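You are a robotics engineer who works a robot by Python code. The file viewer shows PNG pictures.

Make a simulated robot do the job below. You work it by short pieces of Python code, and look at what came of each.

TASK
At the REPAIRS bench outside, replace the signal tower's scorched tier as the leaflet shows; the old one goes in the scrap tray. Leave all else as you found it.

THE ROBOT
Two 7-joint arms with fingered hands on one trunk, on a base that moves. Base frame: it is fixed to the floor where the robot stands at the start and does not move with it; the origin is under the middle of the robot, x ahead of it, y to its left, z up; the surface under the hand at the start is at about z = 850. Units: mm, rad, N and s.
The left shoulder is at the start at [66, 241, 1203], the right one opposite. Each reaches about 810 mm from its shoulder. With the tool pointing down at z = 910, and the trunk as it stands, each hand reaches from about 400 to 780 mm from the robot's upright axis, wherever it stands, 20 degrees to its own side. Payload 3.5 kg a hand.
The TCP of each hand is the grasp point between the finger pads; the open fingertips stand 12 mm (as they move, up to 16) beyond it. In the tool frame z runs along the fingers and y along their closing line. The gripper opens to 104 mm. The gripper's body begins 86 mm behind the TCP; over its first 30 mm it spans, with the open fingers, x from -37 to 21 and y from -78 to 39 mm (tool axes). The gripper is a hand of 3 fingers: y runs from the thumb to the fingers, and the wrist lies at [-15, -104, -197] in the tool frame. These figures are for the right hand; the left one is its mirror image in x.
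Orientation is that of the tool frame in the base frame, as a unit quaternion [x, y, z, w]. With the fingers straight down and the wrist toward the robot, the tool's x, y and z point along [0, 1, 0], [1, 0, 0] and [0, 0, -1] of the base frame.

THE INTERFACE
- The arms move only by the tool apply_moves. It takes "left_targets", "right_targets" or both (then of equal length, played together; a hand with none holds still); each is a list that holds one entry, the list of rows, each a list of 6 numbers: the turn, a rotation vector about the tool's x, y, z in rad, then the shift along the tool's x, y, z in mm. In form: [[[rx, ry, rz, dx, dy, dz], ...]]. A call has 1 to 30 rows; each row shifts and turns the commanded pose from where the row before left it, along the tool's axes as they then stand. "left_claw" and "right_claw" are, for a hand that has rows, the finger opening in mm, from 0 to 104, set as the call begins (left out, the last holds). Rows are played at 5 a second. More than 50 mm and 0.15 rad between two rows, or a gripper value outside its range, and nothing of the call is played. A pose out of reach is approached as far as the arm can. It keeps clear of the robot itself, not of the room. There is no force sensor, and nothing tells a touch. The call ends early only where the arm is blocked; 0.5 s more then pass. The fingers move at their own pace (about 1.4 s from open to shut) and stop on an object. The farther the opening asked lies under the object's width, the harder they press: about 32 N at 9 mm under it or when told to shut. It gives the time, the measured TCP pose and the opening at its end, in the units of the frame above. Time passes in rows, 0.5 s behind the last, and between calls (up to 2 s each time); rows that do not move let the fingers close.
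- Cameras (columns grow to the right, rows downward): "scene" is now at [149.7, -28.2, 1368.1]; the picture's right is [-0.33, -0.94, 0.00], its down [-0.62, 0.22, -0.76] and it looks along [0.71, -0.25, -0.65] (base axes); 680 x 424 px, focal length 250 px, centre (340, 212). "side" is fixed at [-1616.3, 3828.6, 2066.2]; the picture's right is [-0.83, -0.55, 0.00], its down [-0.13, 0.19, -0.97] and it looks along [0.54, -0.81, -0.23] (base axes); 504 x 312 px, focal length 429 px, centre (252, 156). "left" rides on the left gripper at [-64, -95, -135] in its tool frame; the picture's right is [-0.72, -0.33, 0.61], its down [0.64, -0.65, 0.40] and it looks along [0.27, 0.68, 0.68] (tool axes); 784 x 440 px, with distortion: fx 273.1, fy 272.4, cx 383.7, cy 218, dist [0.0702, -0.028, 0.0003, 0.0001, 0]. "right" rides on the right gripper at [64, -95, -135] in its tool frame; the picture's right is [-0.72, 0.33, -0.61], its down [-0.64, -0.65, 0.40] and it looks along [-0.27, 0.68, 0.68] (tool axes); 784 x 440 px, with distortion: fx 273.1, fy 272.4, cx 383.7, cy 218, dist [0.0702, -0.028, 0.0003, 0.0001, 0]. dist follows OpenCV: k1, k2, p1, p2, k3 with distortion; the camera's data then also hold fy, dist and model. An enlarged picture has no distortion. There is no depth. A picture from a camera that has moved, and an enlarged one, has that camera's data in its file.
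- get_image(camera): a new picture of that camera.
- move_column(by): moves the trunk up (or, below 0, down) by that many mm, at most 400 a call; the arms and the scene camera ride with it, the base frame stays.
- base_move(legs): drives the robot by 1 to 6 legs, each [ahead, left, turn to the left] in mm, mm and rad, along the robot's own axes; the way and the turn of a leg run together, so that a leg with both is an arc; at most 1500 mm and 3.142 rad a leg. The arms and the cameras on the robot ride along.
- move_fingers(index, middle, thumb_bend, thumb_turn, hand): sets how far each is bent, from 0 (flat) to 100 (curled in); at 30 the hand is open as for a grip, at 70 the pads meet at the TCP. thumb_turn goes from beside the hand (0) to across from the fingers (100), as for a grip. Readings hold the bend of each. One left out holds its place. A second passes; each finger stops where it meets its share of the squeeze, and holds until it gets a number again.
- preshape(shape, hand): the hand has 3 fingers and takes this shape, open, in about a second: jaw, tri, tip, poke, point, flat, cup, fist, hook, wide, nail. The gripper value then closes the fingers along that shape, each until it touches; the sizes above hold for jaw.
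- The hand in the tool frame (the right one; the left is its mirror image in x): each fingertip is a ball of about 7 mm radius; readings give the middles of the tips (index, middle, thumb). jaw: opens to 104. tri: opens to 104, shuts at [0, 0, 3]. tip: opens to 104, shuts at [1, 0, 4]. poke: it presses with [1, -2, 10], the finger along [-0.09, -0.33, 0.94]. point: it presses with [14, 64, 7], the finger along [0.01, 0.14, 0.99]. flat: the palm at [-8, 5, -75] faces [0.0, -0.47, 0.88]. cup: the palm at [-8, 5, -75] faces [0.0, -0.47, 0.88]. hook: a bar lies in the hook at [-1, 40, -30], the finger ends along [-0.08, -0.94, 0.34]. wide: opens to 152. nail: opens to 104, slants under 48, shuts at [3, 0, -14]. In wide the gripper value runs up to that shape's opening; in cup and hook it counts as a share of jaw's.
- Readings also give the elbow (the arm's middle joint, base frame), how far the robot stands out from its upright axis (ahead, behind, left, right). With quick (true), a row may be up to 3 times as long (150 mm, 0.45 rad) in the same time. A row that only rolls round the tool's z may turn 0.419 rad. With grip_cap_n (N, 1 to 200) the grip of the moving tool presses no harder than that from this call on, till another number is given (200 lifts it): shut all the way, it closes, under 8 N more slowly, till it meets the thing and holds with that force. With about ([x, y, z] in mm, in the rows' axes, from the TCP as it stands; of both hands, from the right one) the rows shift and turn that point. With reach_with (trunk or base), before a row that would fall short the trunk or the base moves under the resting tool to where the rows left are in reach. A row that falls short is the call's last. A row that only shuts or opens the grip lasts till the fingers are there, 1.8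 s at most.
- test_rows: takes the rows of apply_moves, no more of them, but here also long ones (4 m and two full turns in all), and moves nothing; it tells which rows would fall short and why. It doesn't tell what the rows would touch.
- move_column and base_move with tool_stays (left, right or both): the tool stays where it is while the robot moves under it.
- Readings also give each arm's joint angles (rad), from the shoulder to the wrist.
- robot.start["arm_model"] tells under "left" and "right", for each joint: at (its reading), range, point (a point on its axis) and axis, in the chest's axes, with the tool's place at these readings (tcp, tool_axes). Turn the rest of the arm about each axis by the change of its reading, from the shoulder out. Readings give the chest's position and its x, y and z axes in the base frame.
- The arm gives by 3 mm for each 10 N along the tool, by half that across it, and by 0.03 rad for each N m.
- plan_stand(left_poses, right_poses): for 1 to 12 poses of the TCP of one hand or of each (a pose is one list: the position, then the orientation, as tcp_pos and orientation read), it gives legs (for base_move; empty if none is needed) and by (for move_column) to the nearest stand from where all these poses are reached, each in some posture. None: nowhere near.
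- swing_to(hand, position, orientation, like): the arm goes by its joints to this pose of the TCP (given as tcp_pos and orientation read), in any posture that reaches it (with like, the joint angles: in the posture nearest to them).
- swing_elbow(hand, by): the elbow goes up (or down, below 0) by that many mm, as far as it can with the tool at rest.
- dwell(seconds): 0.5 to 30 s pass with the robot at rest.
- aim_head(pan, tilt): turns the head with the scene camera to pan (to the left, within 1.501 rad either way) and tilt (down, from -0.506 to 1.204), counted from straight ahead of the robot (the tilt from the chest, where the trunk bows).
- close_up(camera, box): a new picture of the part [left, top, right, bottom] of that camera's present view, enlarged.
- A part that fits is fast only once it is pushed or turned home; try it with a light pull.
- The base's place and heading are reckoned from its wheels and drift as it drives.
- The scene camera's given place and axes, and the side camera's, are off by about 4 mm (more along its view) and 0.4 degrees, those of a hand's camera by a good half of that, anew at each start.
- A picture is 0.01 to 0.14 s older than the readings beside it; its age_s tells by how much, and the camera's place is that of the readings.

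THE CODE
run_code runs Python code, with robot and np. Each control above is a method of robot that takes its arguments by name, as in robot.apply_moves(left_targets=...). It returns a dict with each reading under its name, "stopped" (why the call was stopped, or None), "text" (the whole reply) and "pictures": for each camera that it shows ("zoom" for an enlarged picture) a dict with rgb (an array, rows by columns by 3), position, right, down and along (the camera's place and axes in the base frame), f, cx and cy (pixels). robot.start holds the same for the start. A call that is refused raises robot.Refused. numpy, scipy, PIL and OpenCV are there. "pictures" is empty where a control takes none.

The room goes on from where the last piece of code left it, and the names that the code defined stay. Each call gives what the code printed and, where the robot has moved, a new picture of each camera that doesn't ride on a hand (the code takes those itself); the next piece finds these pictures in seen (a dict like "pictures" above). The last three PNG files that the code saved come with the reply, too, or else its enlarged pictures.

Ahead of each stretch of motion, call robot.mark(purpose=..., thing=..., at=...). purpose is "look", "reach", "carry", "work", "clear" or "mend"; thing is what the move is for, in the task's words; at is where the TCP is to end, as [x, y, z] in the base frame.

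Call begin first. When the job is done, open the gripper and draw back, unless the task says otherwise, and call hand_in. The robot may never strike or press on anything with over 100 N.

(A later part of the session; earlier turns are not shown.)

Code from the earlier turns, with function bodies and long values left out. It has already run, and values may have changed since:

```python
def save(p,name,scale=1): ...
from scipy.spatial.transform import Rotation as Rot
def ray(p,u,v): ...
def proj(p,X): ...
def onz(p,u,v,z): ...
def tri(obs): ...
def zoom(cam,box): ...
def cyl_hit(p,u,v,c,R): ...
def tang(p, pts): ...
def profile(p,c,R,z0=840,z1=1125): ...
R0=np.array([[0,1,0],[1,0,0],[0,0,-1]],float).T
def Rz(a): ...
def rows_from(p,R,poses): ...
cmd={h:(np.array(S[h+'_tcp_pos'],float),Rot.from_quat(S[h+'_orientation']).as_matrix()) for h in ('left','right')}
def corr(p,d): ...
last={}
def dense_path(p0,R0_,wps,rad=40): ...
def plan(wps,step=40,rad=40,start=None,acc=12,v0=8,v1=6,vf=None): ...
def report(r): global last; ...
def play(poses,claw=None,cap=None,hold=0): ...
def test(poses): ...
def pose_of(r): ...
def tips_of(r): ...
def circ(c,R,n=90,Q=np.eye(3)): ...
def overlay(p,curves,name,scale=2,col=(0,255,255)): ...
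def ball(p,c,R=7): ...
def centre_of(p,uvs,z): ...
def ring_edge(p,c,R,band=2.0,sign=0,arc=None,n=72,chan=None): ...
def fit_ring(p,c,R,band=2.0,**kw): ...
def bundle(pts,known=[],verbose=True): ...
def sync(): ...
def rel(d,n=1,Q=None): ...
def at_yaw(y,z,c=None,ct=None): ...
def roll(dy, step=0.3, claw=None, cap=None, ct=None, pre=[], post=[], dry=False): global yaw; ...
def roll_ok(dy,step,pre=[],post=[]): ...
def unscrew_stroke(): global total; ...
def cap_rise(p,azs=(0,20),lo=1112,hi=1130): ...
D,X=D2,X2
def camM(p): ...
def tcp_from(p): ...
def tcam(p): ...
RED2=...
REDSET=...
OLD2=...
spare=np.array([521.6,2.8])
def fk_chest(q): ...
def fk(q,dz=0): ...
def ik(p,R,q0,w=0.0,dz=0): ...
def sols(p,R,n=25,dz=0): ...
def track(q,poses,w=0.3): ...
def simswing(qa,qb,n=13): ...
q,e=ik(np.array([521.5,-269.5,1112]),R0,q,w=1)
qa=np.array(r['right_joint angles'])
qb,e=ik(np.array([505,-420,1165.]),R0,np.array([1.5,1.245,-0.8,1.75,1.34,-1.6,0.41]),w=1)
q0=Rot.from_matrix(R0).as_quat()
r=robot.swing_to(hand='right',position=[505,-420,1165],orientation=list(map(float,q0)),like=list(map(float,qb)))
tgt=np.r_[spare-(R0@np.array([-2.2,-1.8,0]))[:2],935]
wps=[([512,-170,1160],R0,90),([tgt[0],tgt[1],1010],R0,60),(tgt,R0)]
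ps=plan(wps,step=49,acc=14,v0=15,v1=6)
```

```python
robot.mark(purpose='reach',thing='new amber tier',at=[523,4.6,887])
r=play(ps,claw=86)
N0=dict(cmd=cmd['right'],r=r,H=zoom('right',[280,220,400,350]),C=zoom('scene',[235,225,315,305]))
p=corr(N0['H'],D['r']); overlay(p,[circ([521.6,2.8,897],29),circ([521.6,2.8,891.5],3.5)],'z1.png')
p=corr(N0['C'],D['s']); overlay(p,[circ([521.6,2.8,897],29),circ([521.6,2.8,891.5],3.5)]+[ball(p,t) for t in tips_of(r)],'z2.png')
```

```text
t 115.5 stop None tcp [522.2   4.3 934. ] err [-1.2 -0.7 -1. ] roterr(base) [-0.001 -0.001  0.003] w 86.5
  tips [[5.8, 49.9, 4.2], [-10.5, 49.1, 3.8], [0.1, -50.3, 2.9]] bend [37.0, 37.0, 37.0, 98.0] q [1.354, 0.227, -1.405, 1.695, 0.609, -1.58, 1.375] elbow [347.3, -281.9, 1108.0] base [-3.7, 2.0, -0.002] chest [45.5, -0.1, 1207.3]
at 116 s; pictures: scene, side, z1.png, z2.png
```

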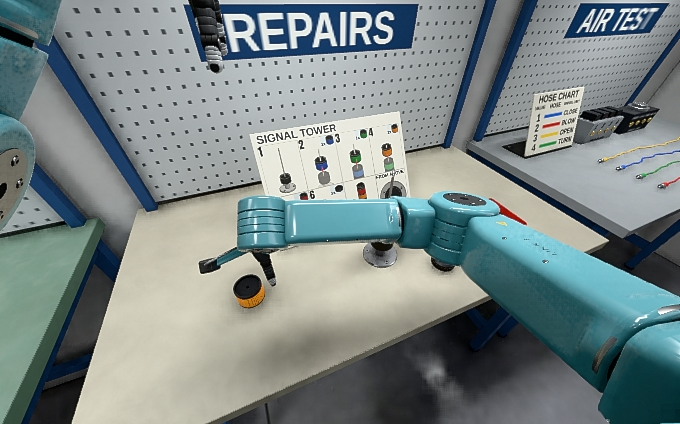

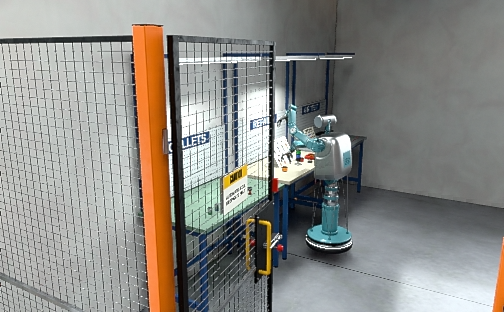

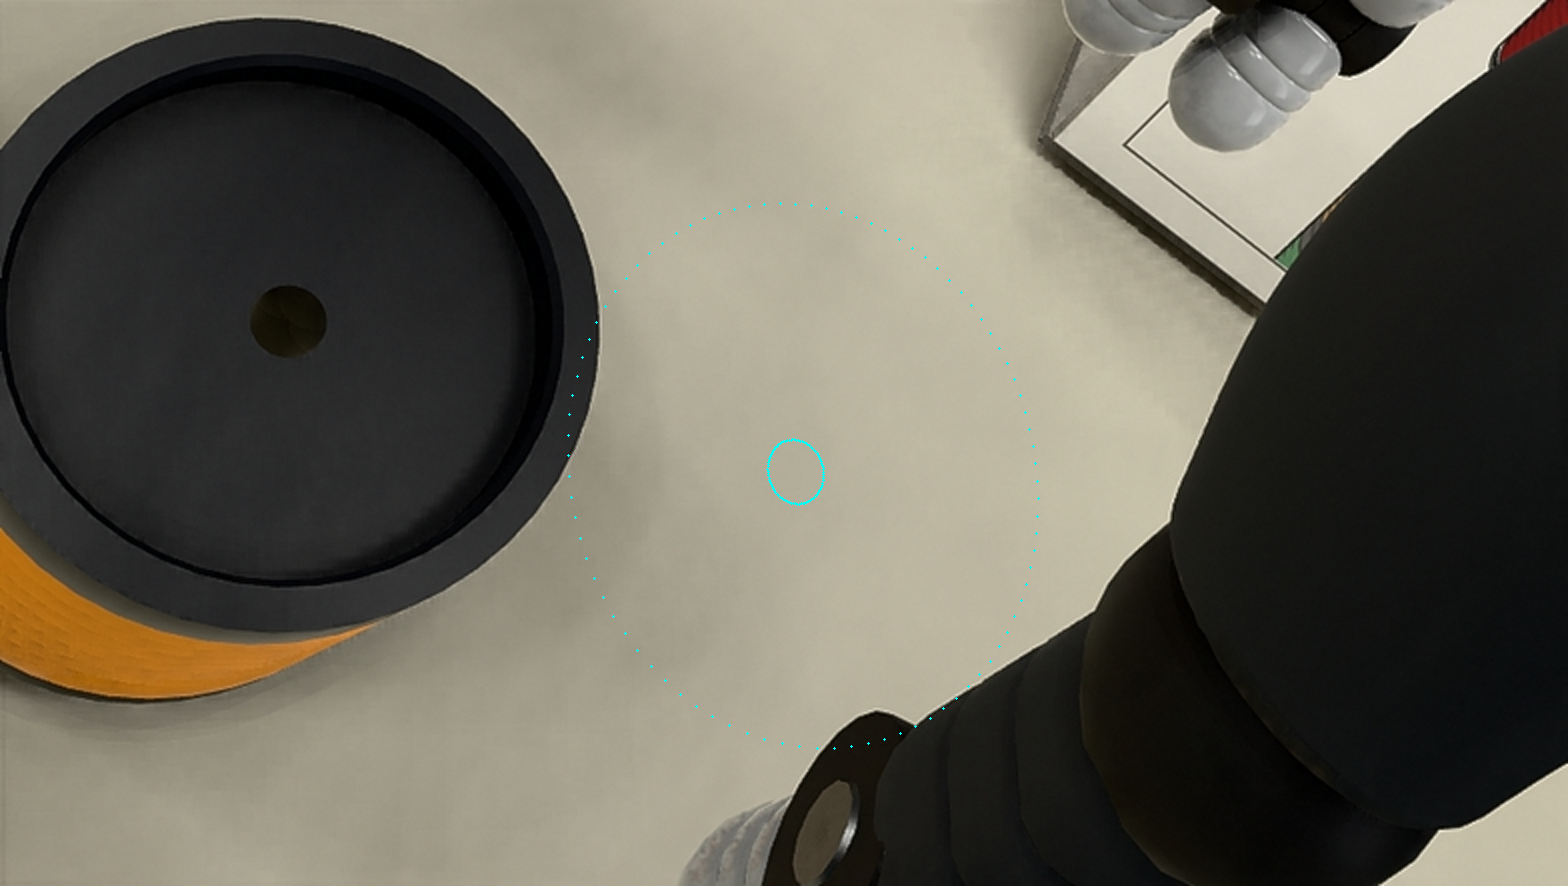

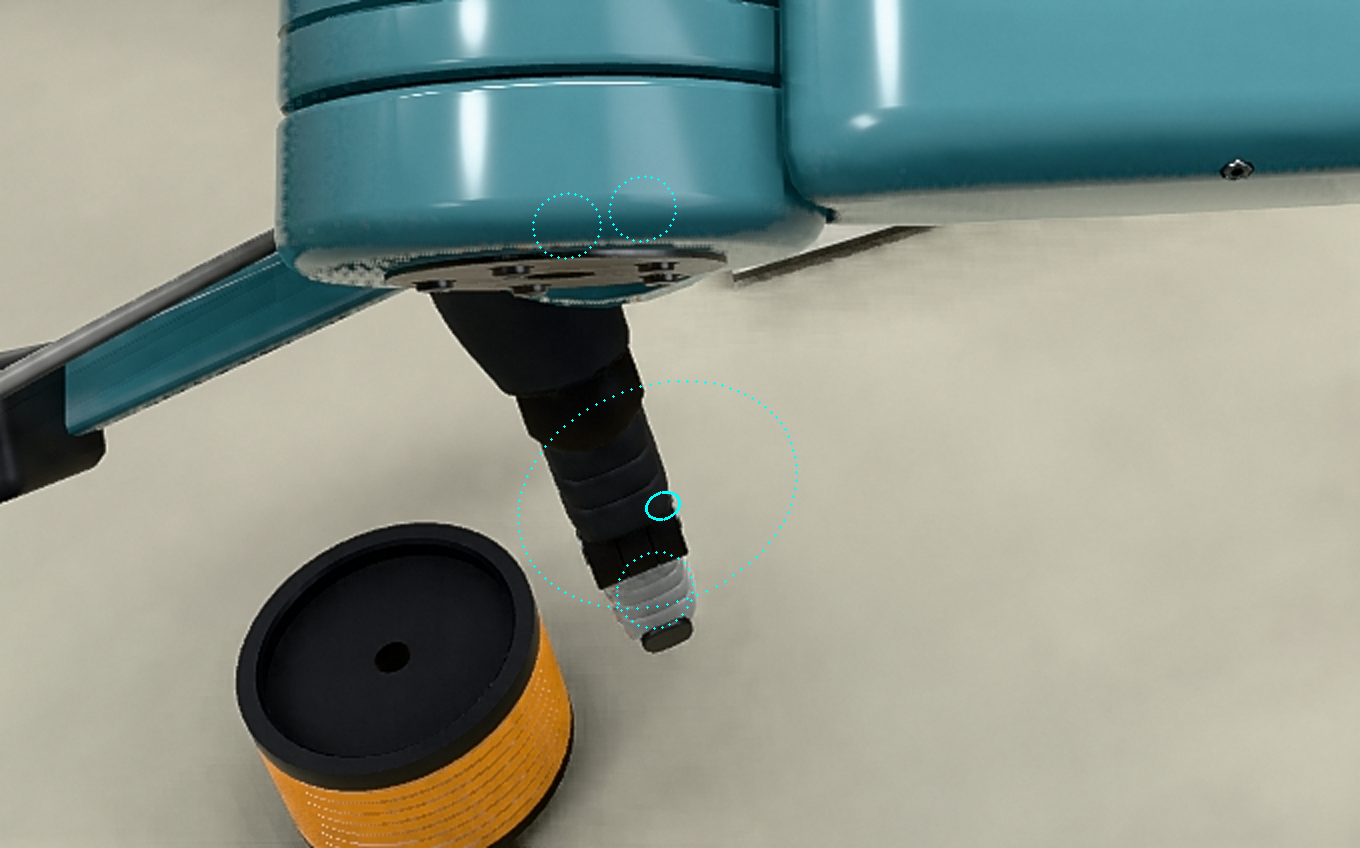

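```python
Fl=robot.get_image(camera='left')['pictures']['left']; save(Fl,'l.png',1.5)
Fr=robot.get_image(camera='right')['pictures']['right']; save(Fr,'r.png',1.5)
N1=dict(H=zoom('right',[215,205,335,335]),C=zoom('scene',[215,255,285,325]))
save(N1['H'],'z1.png',1.5)
ph=corr(N0['H'],D['r']); pc=corr(N0['C'],D['s'])
print(tri([(ph,288.5/2,321/2),(pc,392.5/2,657/2)]), onz(ph,288.5/2,321/2,891.5), onz(pc,392.5/2,657/2,891.5))
c0=onz(ph,288.5/2,321/2,891.5)
for p in (corr(N1['H'],D['r']),corr(N1['C'],D['s'])): print(fit_ring(p,c0,3.6,2.0))
print(last['text'])
```

```text
(array([498.124,  57.251, 898.659]), [1.6785824950506418, 1.678582495050628]) [502.448  55.431 891.5  ] [501.964  59.678 891.5  ]
(array([502.491,  55.5  , 891.5  ]), np.float64(3.506822102222933), np.float64(0.024940783829094704), array([362.717, 211.343]))
(array([501.43 ,  53.952, 891.5  ]), np.float64(2.8430005734169312), np.float64(0.3348281429220443), array([343.839, 190.33 ]))
time_s: 115.5
left_tcp_pos: [561.2, -0.3, 1308.1]
left_orientation: [0.707, 0.707, 0.0, 0.0]
left_width: 103.9
left_shape: jaw
left_bend: [30.0, 30.0, 30.0, 97.0]
left_fingertips: [[-6.2, 57.6, 2.6], [10.6, 59.1, 4.0], [-0.6, -59.2, 2.6]]
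left_joint angles: [1.946, -0.197, -0.595, 0.937, 0.525, -2.011, 0.667]
left_elbow: [341.7, 165.4, 1300.2]
right_tcp_pos: [522.2, 4.3, 934.0]
right_orientation: [0.706, 0.708, 0.0, 0.001]
right_width: 86.5
right_shape: jaw
right_bend: [37.0, 37.0, 37.0, 98.0]
right_fingertips: [[5.8, 49.9, 4.2], [-10.5, 49.1, 3.8], [0.1, -50.3, 2.9]]
right_joint angles: [1.354, 0.227, -1.405, 1.695, 0.609, -1.58, 1.375]
right_elbow: [347.3, -281.9, 1108.0]
right joints allow a turn about the tool's z of: [1.571, -2.269]
trunk travel left (down, up): [-300.0, 454.0]
robot x, y, heading: [-3.7, 2.0, -0.002]
stands out: [638.0, 240.0, 303.0, 337.0]
chest position: [45.5, -0.1, 1207.3]
chest axes: [[0.9919, 0.0, -0.1269], [0.0, 1.0, 0.0], [0.1269, 0.0, 0.9919]]
head pan, tilt: [-0.337, 0.714]
at 116 s; pictures: l.png, r.png, z1.png
```

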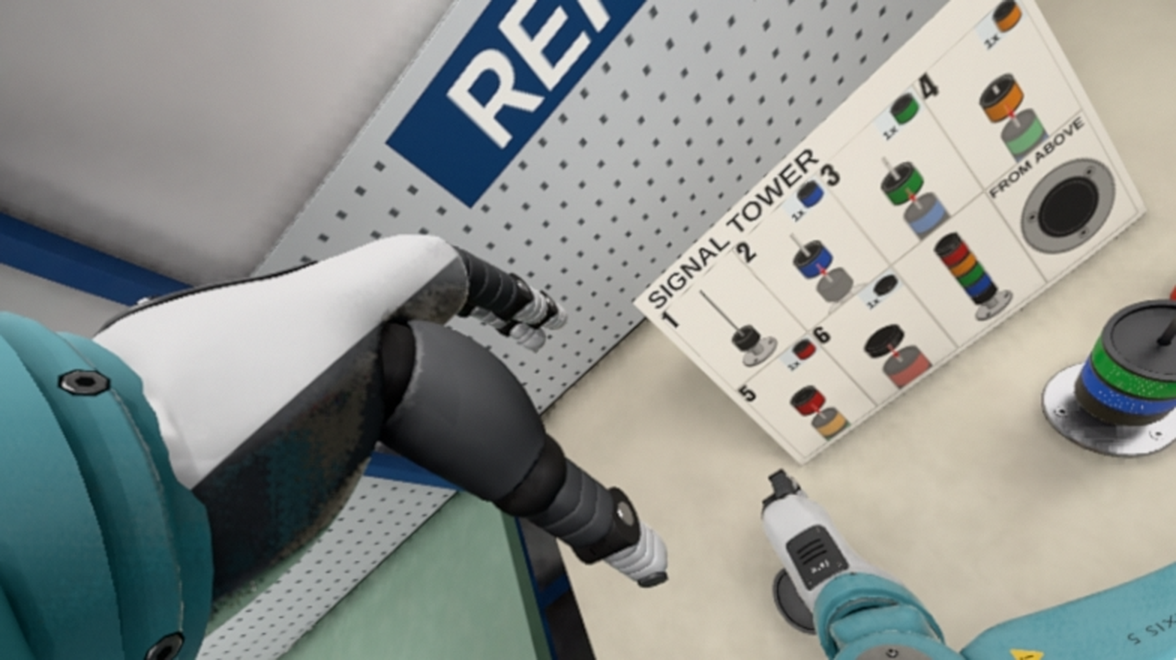

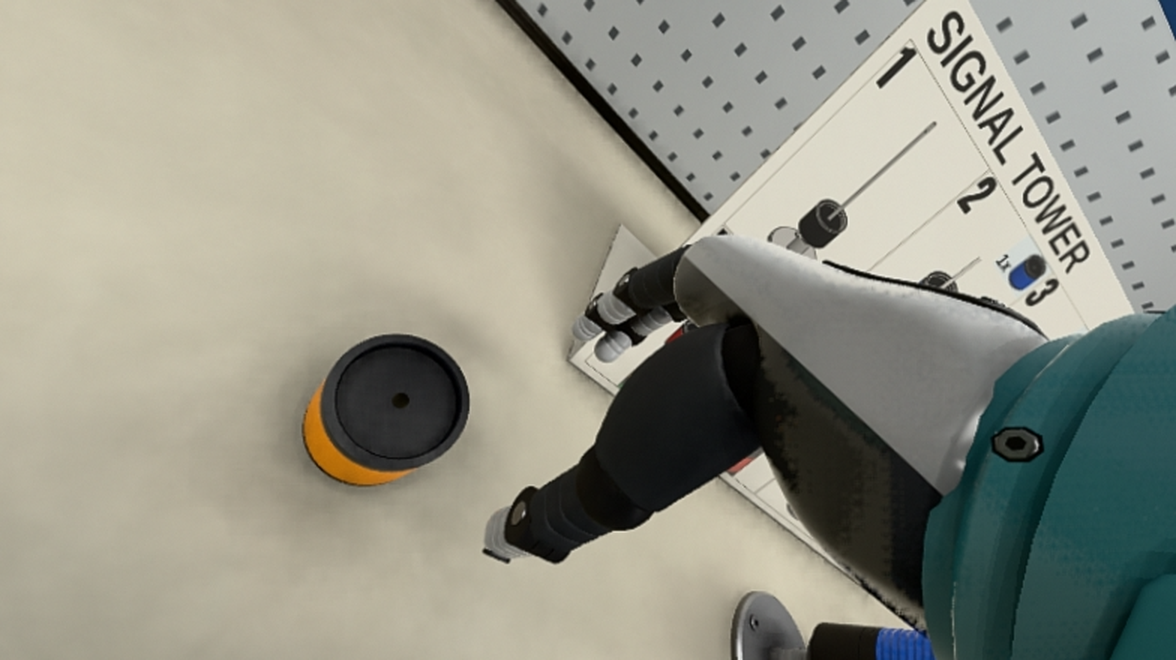

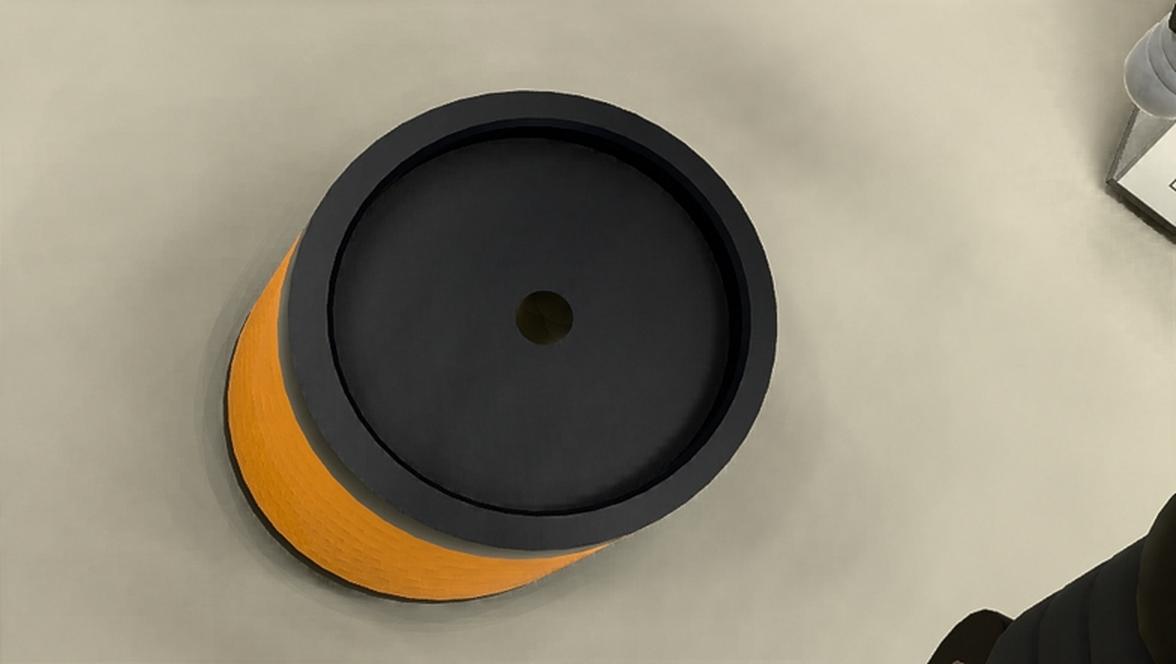

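```python
tgt=np.array([504.3,58.3,887.7])
ps=plan([([tgt[0],tgt[1],928],R0,18),(tgt,R0)],step=25,acc=7,v1=3)
print([tuple(map(int,q.round(0))) for q,Q in ps])
if test(ps):
    robot.mark(purpose='reach',thing='new amber tier',at=list(tgt))
    r=play(ps)
    N2=dict(cmd=cmd['right'],r=r,H=zoom('right',[300,200,420,340]),C=zoom('scene',[215,255,285,325]))
    save(N2['H'],'z1.png',2)
    def hole_tool(p,uv,z=-4.5):
        q=tcam(p); c=onz(q,*uv,z); return fit_ring(q,c,3.5,1.5)
    for n,p,uv in [('red',RED2['H'],(925/2,481/2)),('redset',REDSET['H2'],(701/1.5,355/1.5)),('old',OLD2['Hw'],(1059/2,379/2)),('new',N2['H'],(925/2,481/2))]: print(n,hole_tool(p,uv))
```

```text
[(520, 15, 934), (514, 30, 932), (508, 49, 928), (504, 58, 915), (504, 58, 902), (504, 58, 893), (504, 58, 888)]
7 rows: every row is in reach
t 117.3 stop None tcp [504.1  57.5 887.5] err [-0.2 -0.8 -0.2] roterr(base) [-0.001 -0.001  0.   ] w 86.5
  tips [[5.8, 49.9, 4.2], [-10.5, 49.1, 3.8], [0.1, -50.3, 2.9]] bend [37.0, 37.0, 37.0, 98.0] q [1.285, 0.063, -1.485, 1.555, 0.515, -1.546, 1.456] elbow [342.8, -231.9, 1082.7] base [-3.7, 2.0, -0.002] chest [45.5, -0.2, 1207.1]
red (array([-4.146, -1.946, -4.5  ]), np.float64(3.5206783119079703), np.float64(0.0272761998088884), array([462.4  , 239.708]))
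redset (array([-4.84 , -0.609, -4.5  ]), np.float64(3.598864308620509), np.float64(0.03602514445184135), array([467.052, 236.445]))
old (array([-3.546, -2.817, -4.5  ]), np.float64(3.496871988987495), np.float64(0.040313445661595226), array([529.149, 189.258]))
new (array([-4.838, -2.558, -4.5  ]), np.float64(3.949325054288194), np.float64(0.31733970825615776), array([463.884, 244.138]))
at 117 s; pictures: scene, side, z1.png
```

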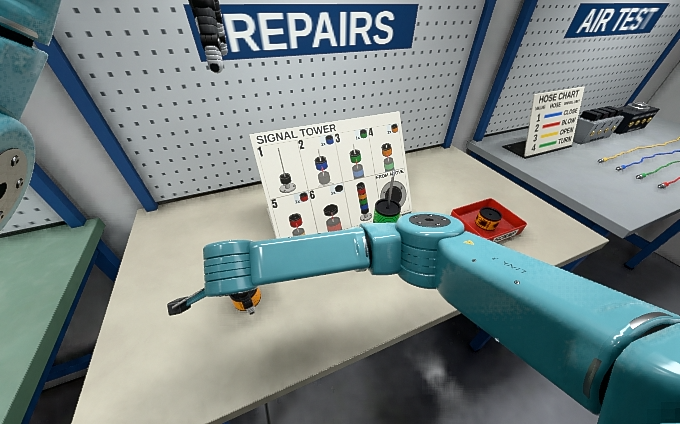

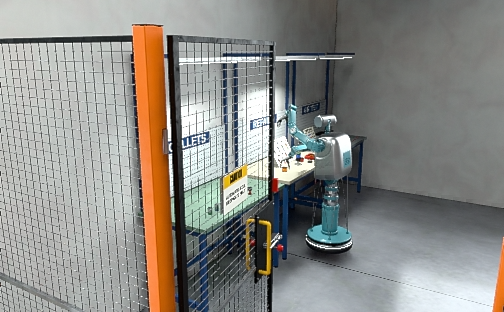

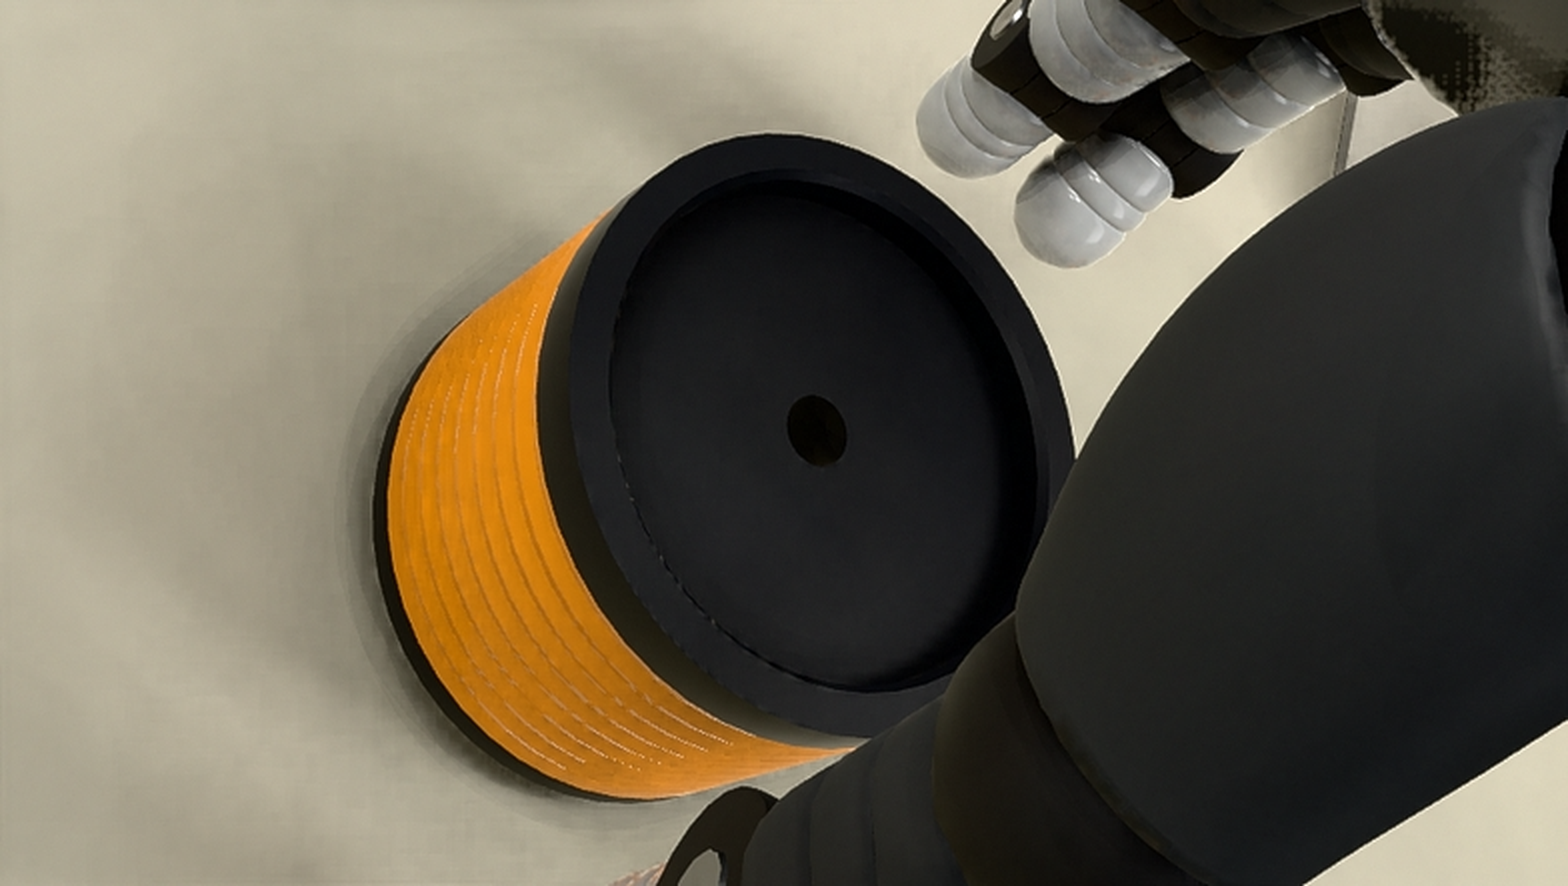

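```python
print('tool',hole_tool(N2['H'],(817/2,430/2)))
p=corr(N2['H'],D['r']); print('base',fit_ring(p,onz(p,817/2,430/2,891.5),3.5,1.5))
Hn=zoom('right',[300,200,420,340]); p=corr(Hn,D['r']); print('now',fit_ring(p,onz(p,817/2,430/2,891.5),3.5,1.5), Hn['age_s'])
print(tcp_from(N0['H'])[0],tcp_from(N2['H'])[0])
r=robot.dwell(seconds=0.5); report(r)
Hn=zoom('right',[300,200,420,340]); p=corr(Hn,D['r']); print('after',fit_ring(p,onz(p,817/2,430/2,891.5),3.5,1.5)); save(Hn,'z1.png',2)
print('tool',hole_tool(Hn,(817/2,430/2)))
```

```text
tool (array([ 8.885, -5.397, -4.5  ]), np.float64(3.5220499429237995), np.float64(0.032569942761459636), array([408.144, 214.78 ]))
base (array([500.612,  65.367, 891.5  ]), np.float64(3.5569419760720478), np.float64(0.03212876201004966), array([408.152, 214.785]))
now (array([500.613,  65.362, 891.5  ]), np.float64(3.5611310830650154), np.float64(0.030382327688718735), array([408.174, 214.797])) 0.027
[523.466   3.481 933.14 ] [505.715  56.561 887.797]
t 117.8 stop None tcp [504.1  57.6 887.8] err [-0.2 -0.7  0.1] roterr(base) [-0.001 -0.001  0.003] w 86.5
  tips [[5.8, 49.9, 4.2], [-10.5, 49.1, 3.8], [0.1, -50.3, 2.9]] bend [37.0, 37.0, 37.0, 98.0] q [1.285, 0.065, -1.485, 1.557, 0.515, -1.546, 1.456] elbow [342.8, -231.9, 1082.7] base [-3.7, 2.0, -0.002] chest [45.5, -0.1, 1207.1]
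after (array([500.578,  65.382, 891.5  ]), np.float64(3.562513775531477), np.float64(0.033242896779844155), array([407.89 , 215.376]))
tool (array([ 8.877, -5.537, -4.5  ]), np.float64(3.5229477017039157), np.float64(0.033868042243356156), array([407.906, 215.364]))
at 118 s; pictures: scene, side, z1.png
```

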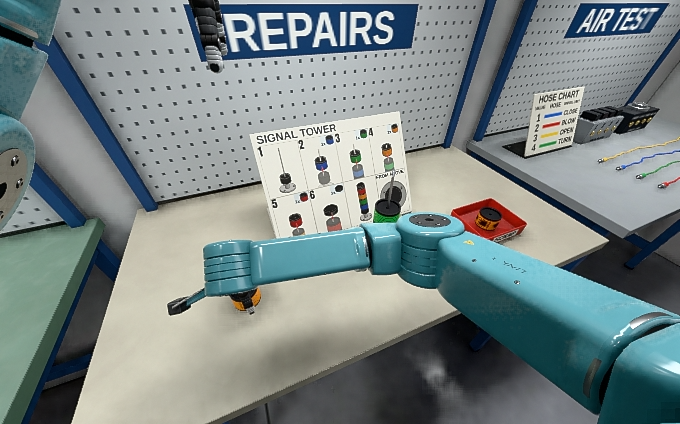

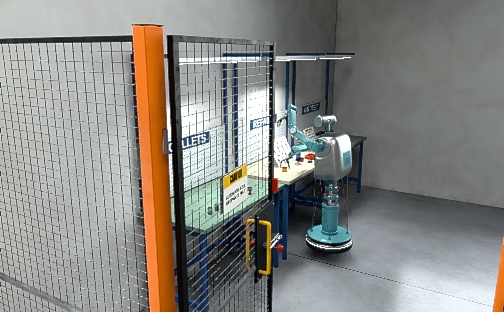

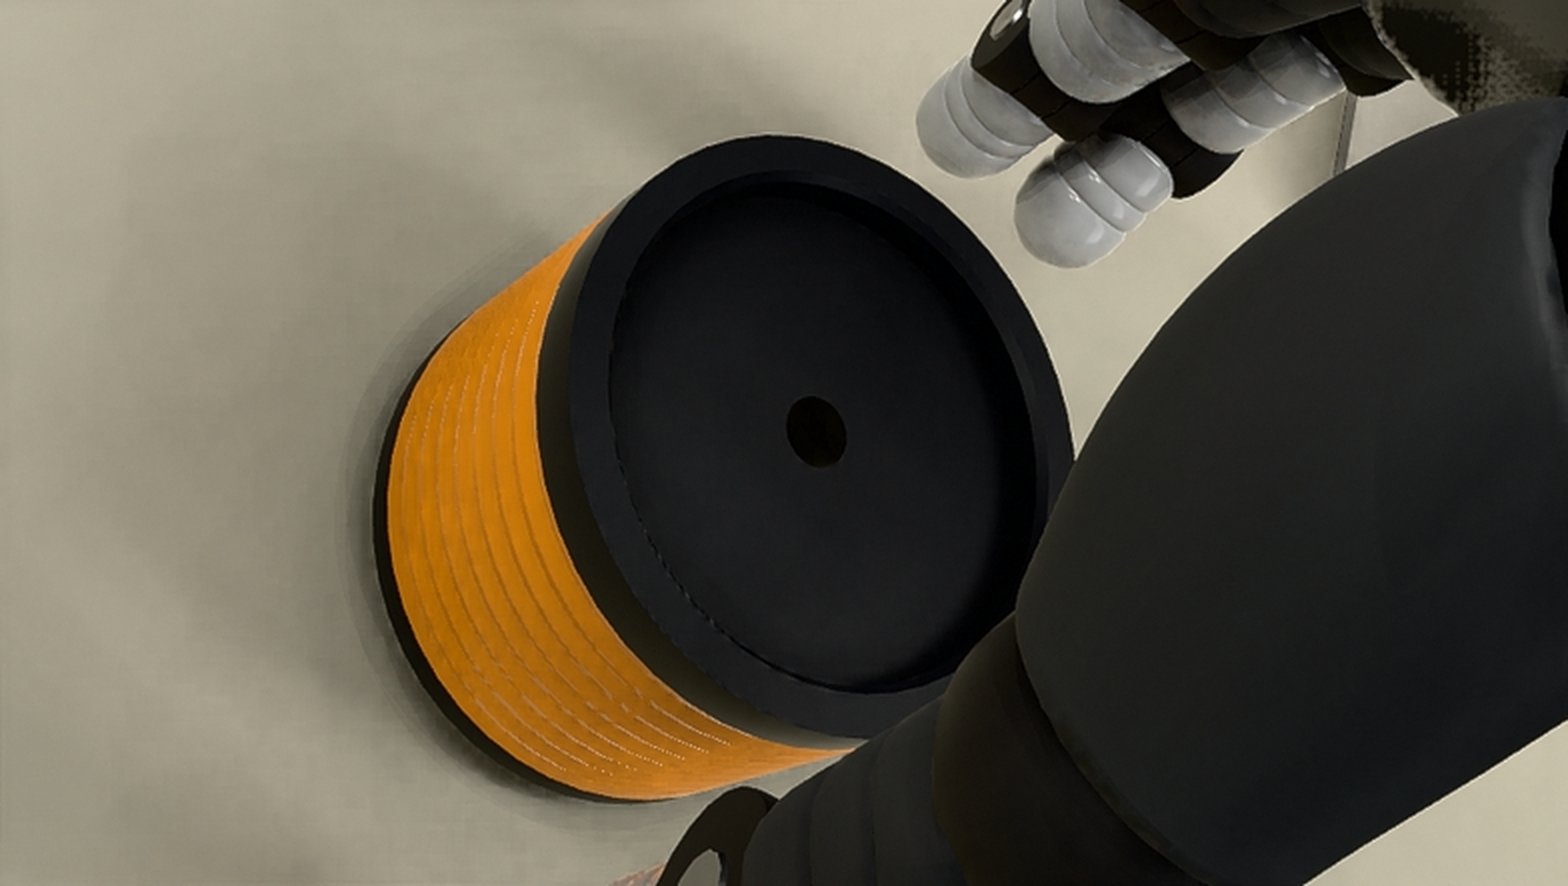

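```python
tgt=cmd['right'][0]+[-3.2,12.3,-0.3]
robot.mark(purpose='reach',thing='new amber tier',at=list(tgt))
r=play(rel([-3.2,12.3,-0.3],2))
Hn=zoom('right',[300,200,420,340]); h=hole_tool(Hn,(922/2,481/2)); print(h)
if np.linalg.norm(h[0][:2]-[-3.7,-2.2])<2 and h[2]<0.1:
    robot.mark(purpose='work',thing='new amber tier',at=list(tgt))
    r=play([],claw=0,cap=20,hold=1)
    Hn=zoom('right',[300,200,420,340]); print(hole_tool(Hn,(922/2,481/2)))
N3=dict(cmd=cmd['right'],r=r,H=Hn); save(Hn,'z1.png',2)
```

```text
t 118.6 stop None tcp [499.7  68.9 888.2] err [-1.4 -1.7  0.8] roterr(base) [-0.001 -0.001  0.003] w 86.5
  tips [[5.8, 49.9, 4.2], [-10.5, 49.1, 3.8], [0.1, -50.3, 2.9]] bend [37.0, 37.0, 37.0, 98.0] q [1.281, 0.026, -1.487, 1.531, 0.508, -1.555, 1.461] elbow [340.9, -220.0, 1083.6] base [-3.7, 2.0, -0.002] chest [45.5, -0.1, 1207.1]
(array([-3.01 , -1.919, -4.5  ]), np.float64(3.504392742453797), np.float64(0.033843942357179024), array([458.357, 236.303]))
t 120.6 stop None tcp [499.7  68.8 888. ] err [-1.4 -1.8  0.6] roterr(base) [-0.001 -0.001  0.003] w 48.1
  tips [[6.8, 29.6, 4.3], [-10.6, 30.3, 3.9], [0.3, -34.8, 3.0]] bend [52.0, 52.0, 50.0, 100.0] q [1.281, 0.026, -1.487, 1.531, 0.508, -1.555, 1.461] elbow [340.9, -220.0, 1083.6] base [-3.7, 2.0, -0.002] chest [45.6, -0.1, 1207.1]
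(array([-2.959, -2.68 , -4.5  ]), np.float64(3.525206720976113), np.float64(0.03710749570286587), array([456.909, 239.166]))
at 121 s; pictures: scene, side, z1.png
```

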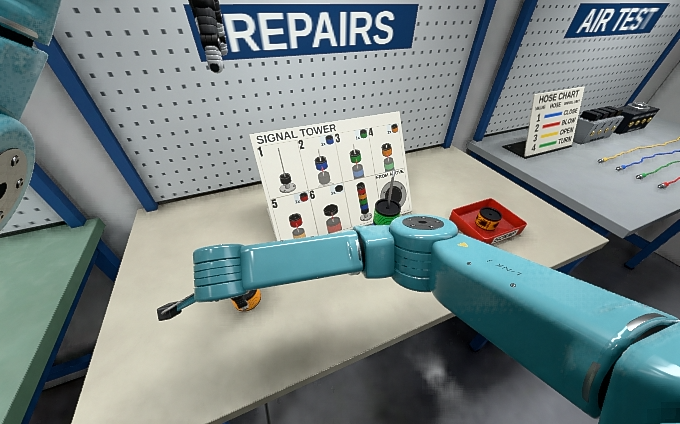

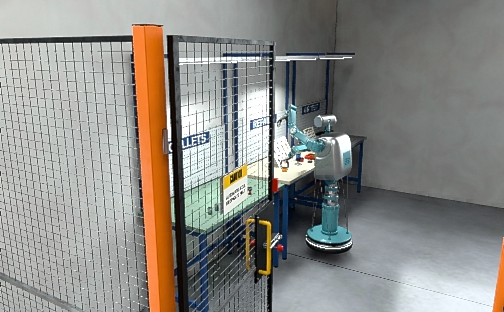

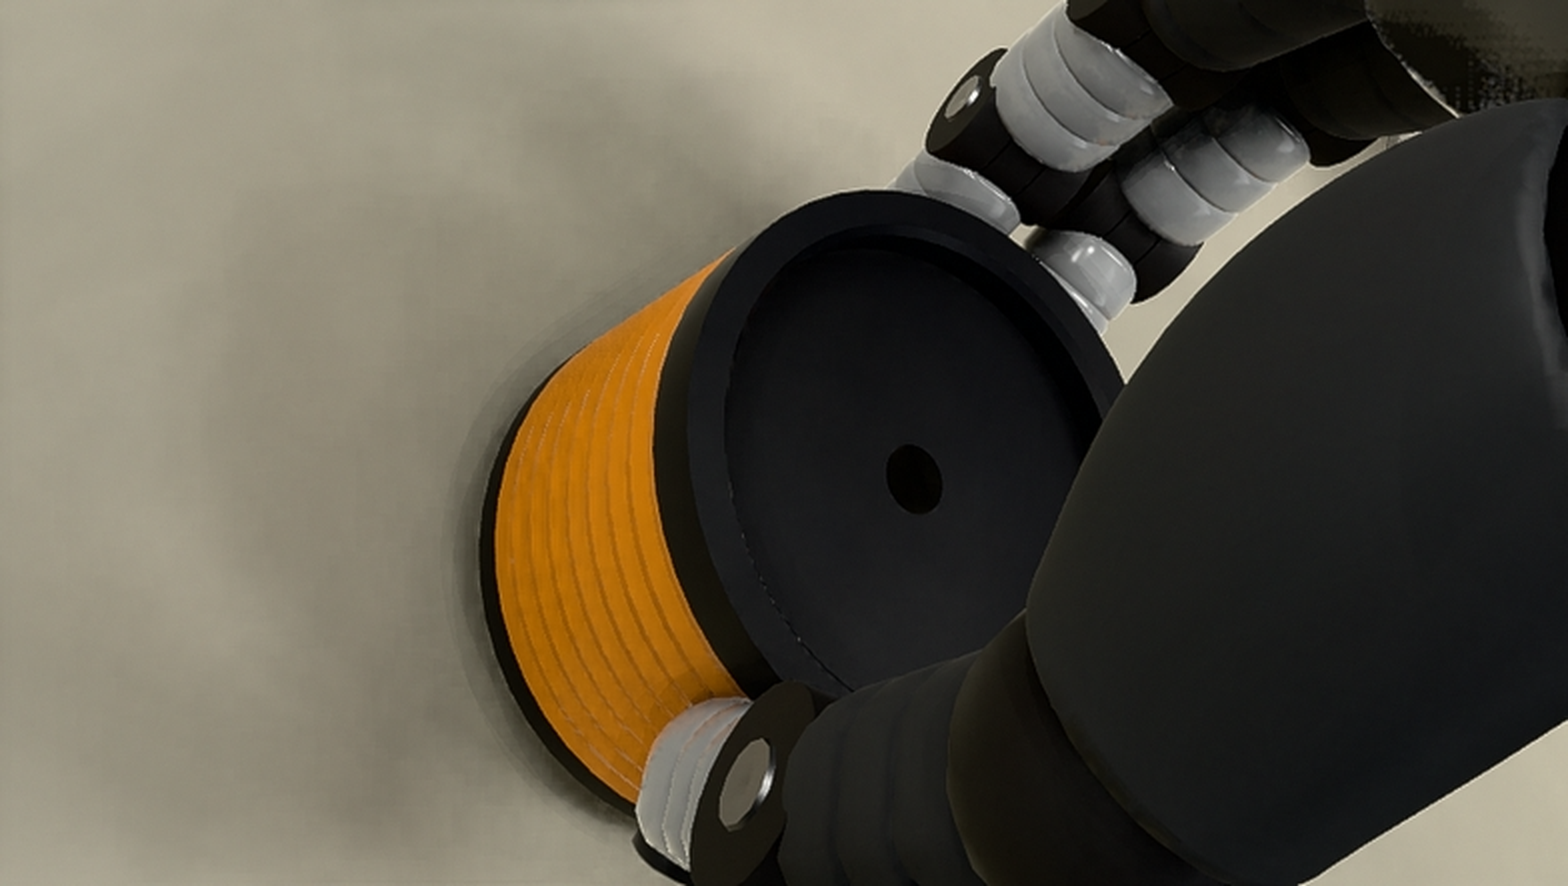

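```python
p0=cmd['right'][0]
tgt=np.array([523.3,-268.3,1164])
ps=plan([(p0+[0,0,75],R0,45),([520,-170,1172],R0,70),(tgt,R0)],step=48,acc=11,v0=6,v1=3)
print([tuple(map(int,q.round(0))) for q,Q in ps])
if test(ps):
    robot.mark(purpose='carry',thing='new amber tier',at=[523.3,-268.3,1046])
    r=play(ps)
    NEW2=dict(cmd=cmd['right'],r=r,H=zoom('right',[300,200,420,340]),C=zoom('scene',[360,115,430,205]),L=zoom('left',[700,60,784,220]),Hw=zoom('right',[230,200,420,380]))
    save(NEW2['Hw'],'z1.png',2); save(NEW2['C'],'z2.png',2); save(NEW2['L'],'z3.png',2)
```

```text
[(501, 71, 898), (501, 71, 919), (502, 65, 950), (503, 44, 985), (506, 10, 1016), (509, -25, 1046), (511, -60, 1076), (514, -95, 1106), (517, -130, 1136), (519, -166, 1156), (521, -200, 1165), (522, -228, 1167), (523, -248, 1166), (523, -262, 1165), (523, -268, 1164)]
15 rows: every row is in reach
t 124.1 stop None tcp [ 524.1 -266.4 1165. ] err [0.8 1.9 1. ] roterr(base) [-0.001 -0.001  0.003] w 46.4
  tips [[6.8, 29.6, 4.3], [-10.6, 30.3, 3.9], [0.4, -34.6, 2.7]] bend [52.0, 52.0, 54.0, 100.0] q [1.667, 0.913, -0.974, 1.874, 1.199, -1.712, 0.81] elbow [268.8, -462.4, 1212.8] base [-3.7, 2.0, -0.002] chest [45.9, -1.6, 1204.8]
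at 124 s; pictures: scene, side, z1.png, z2.png, z3.png
```

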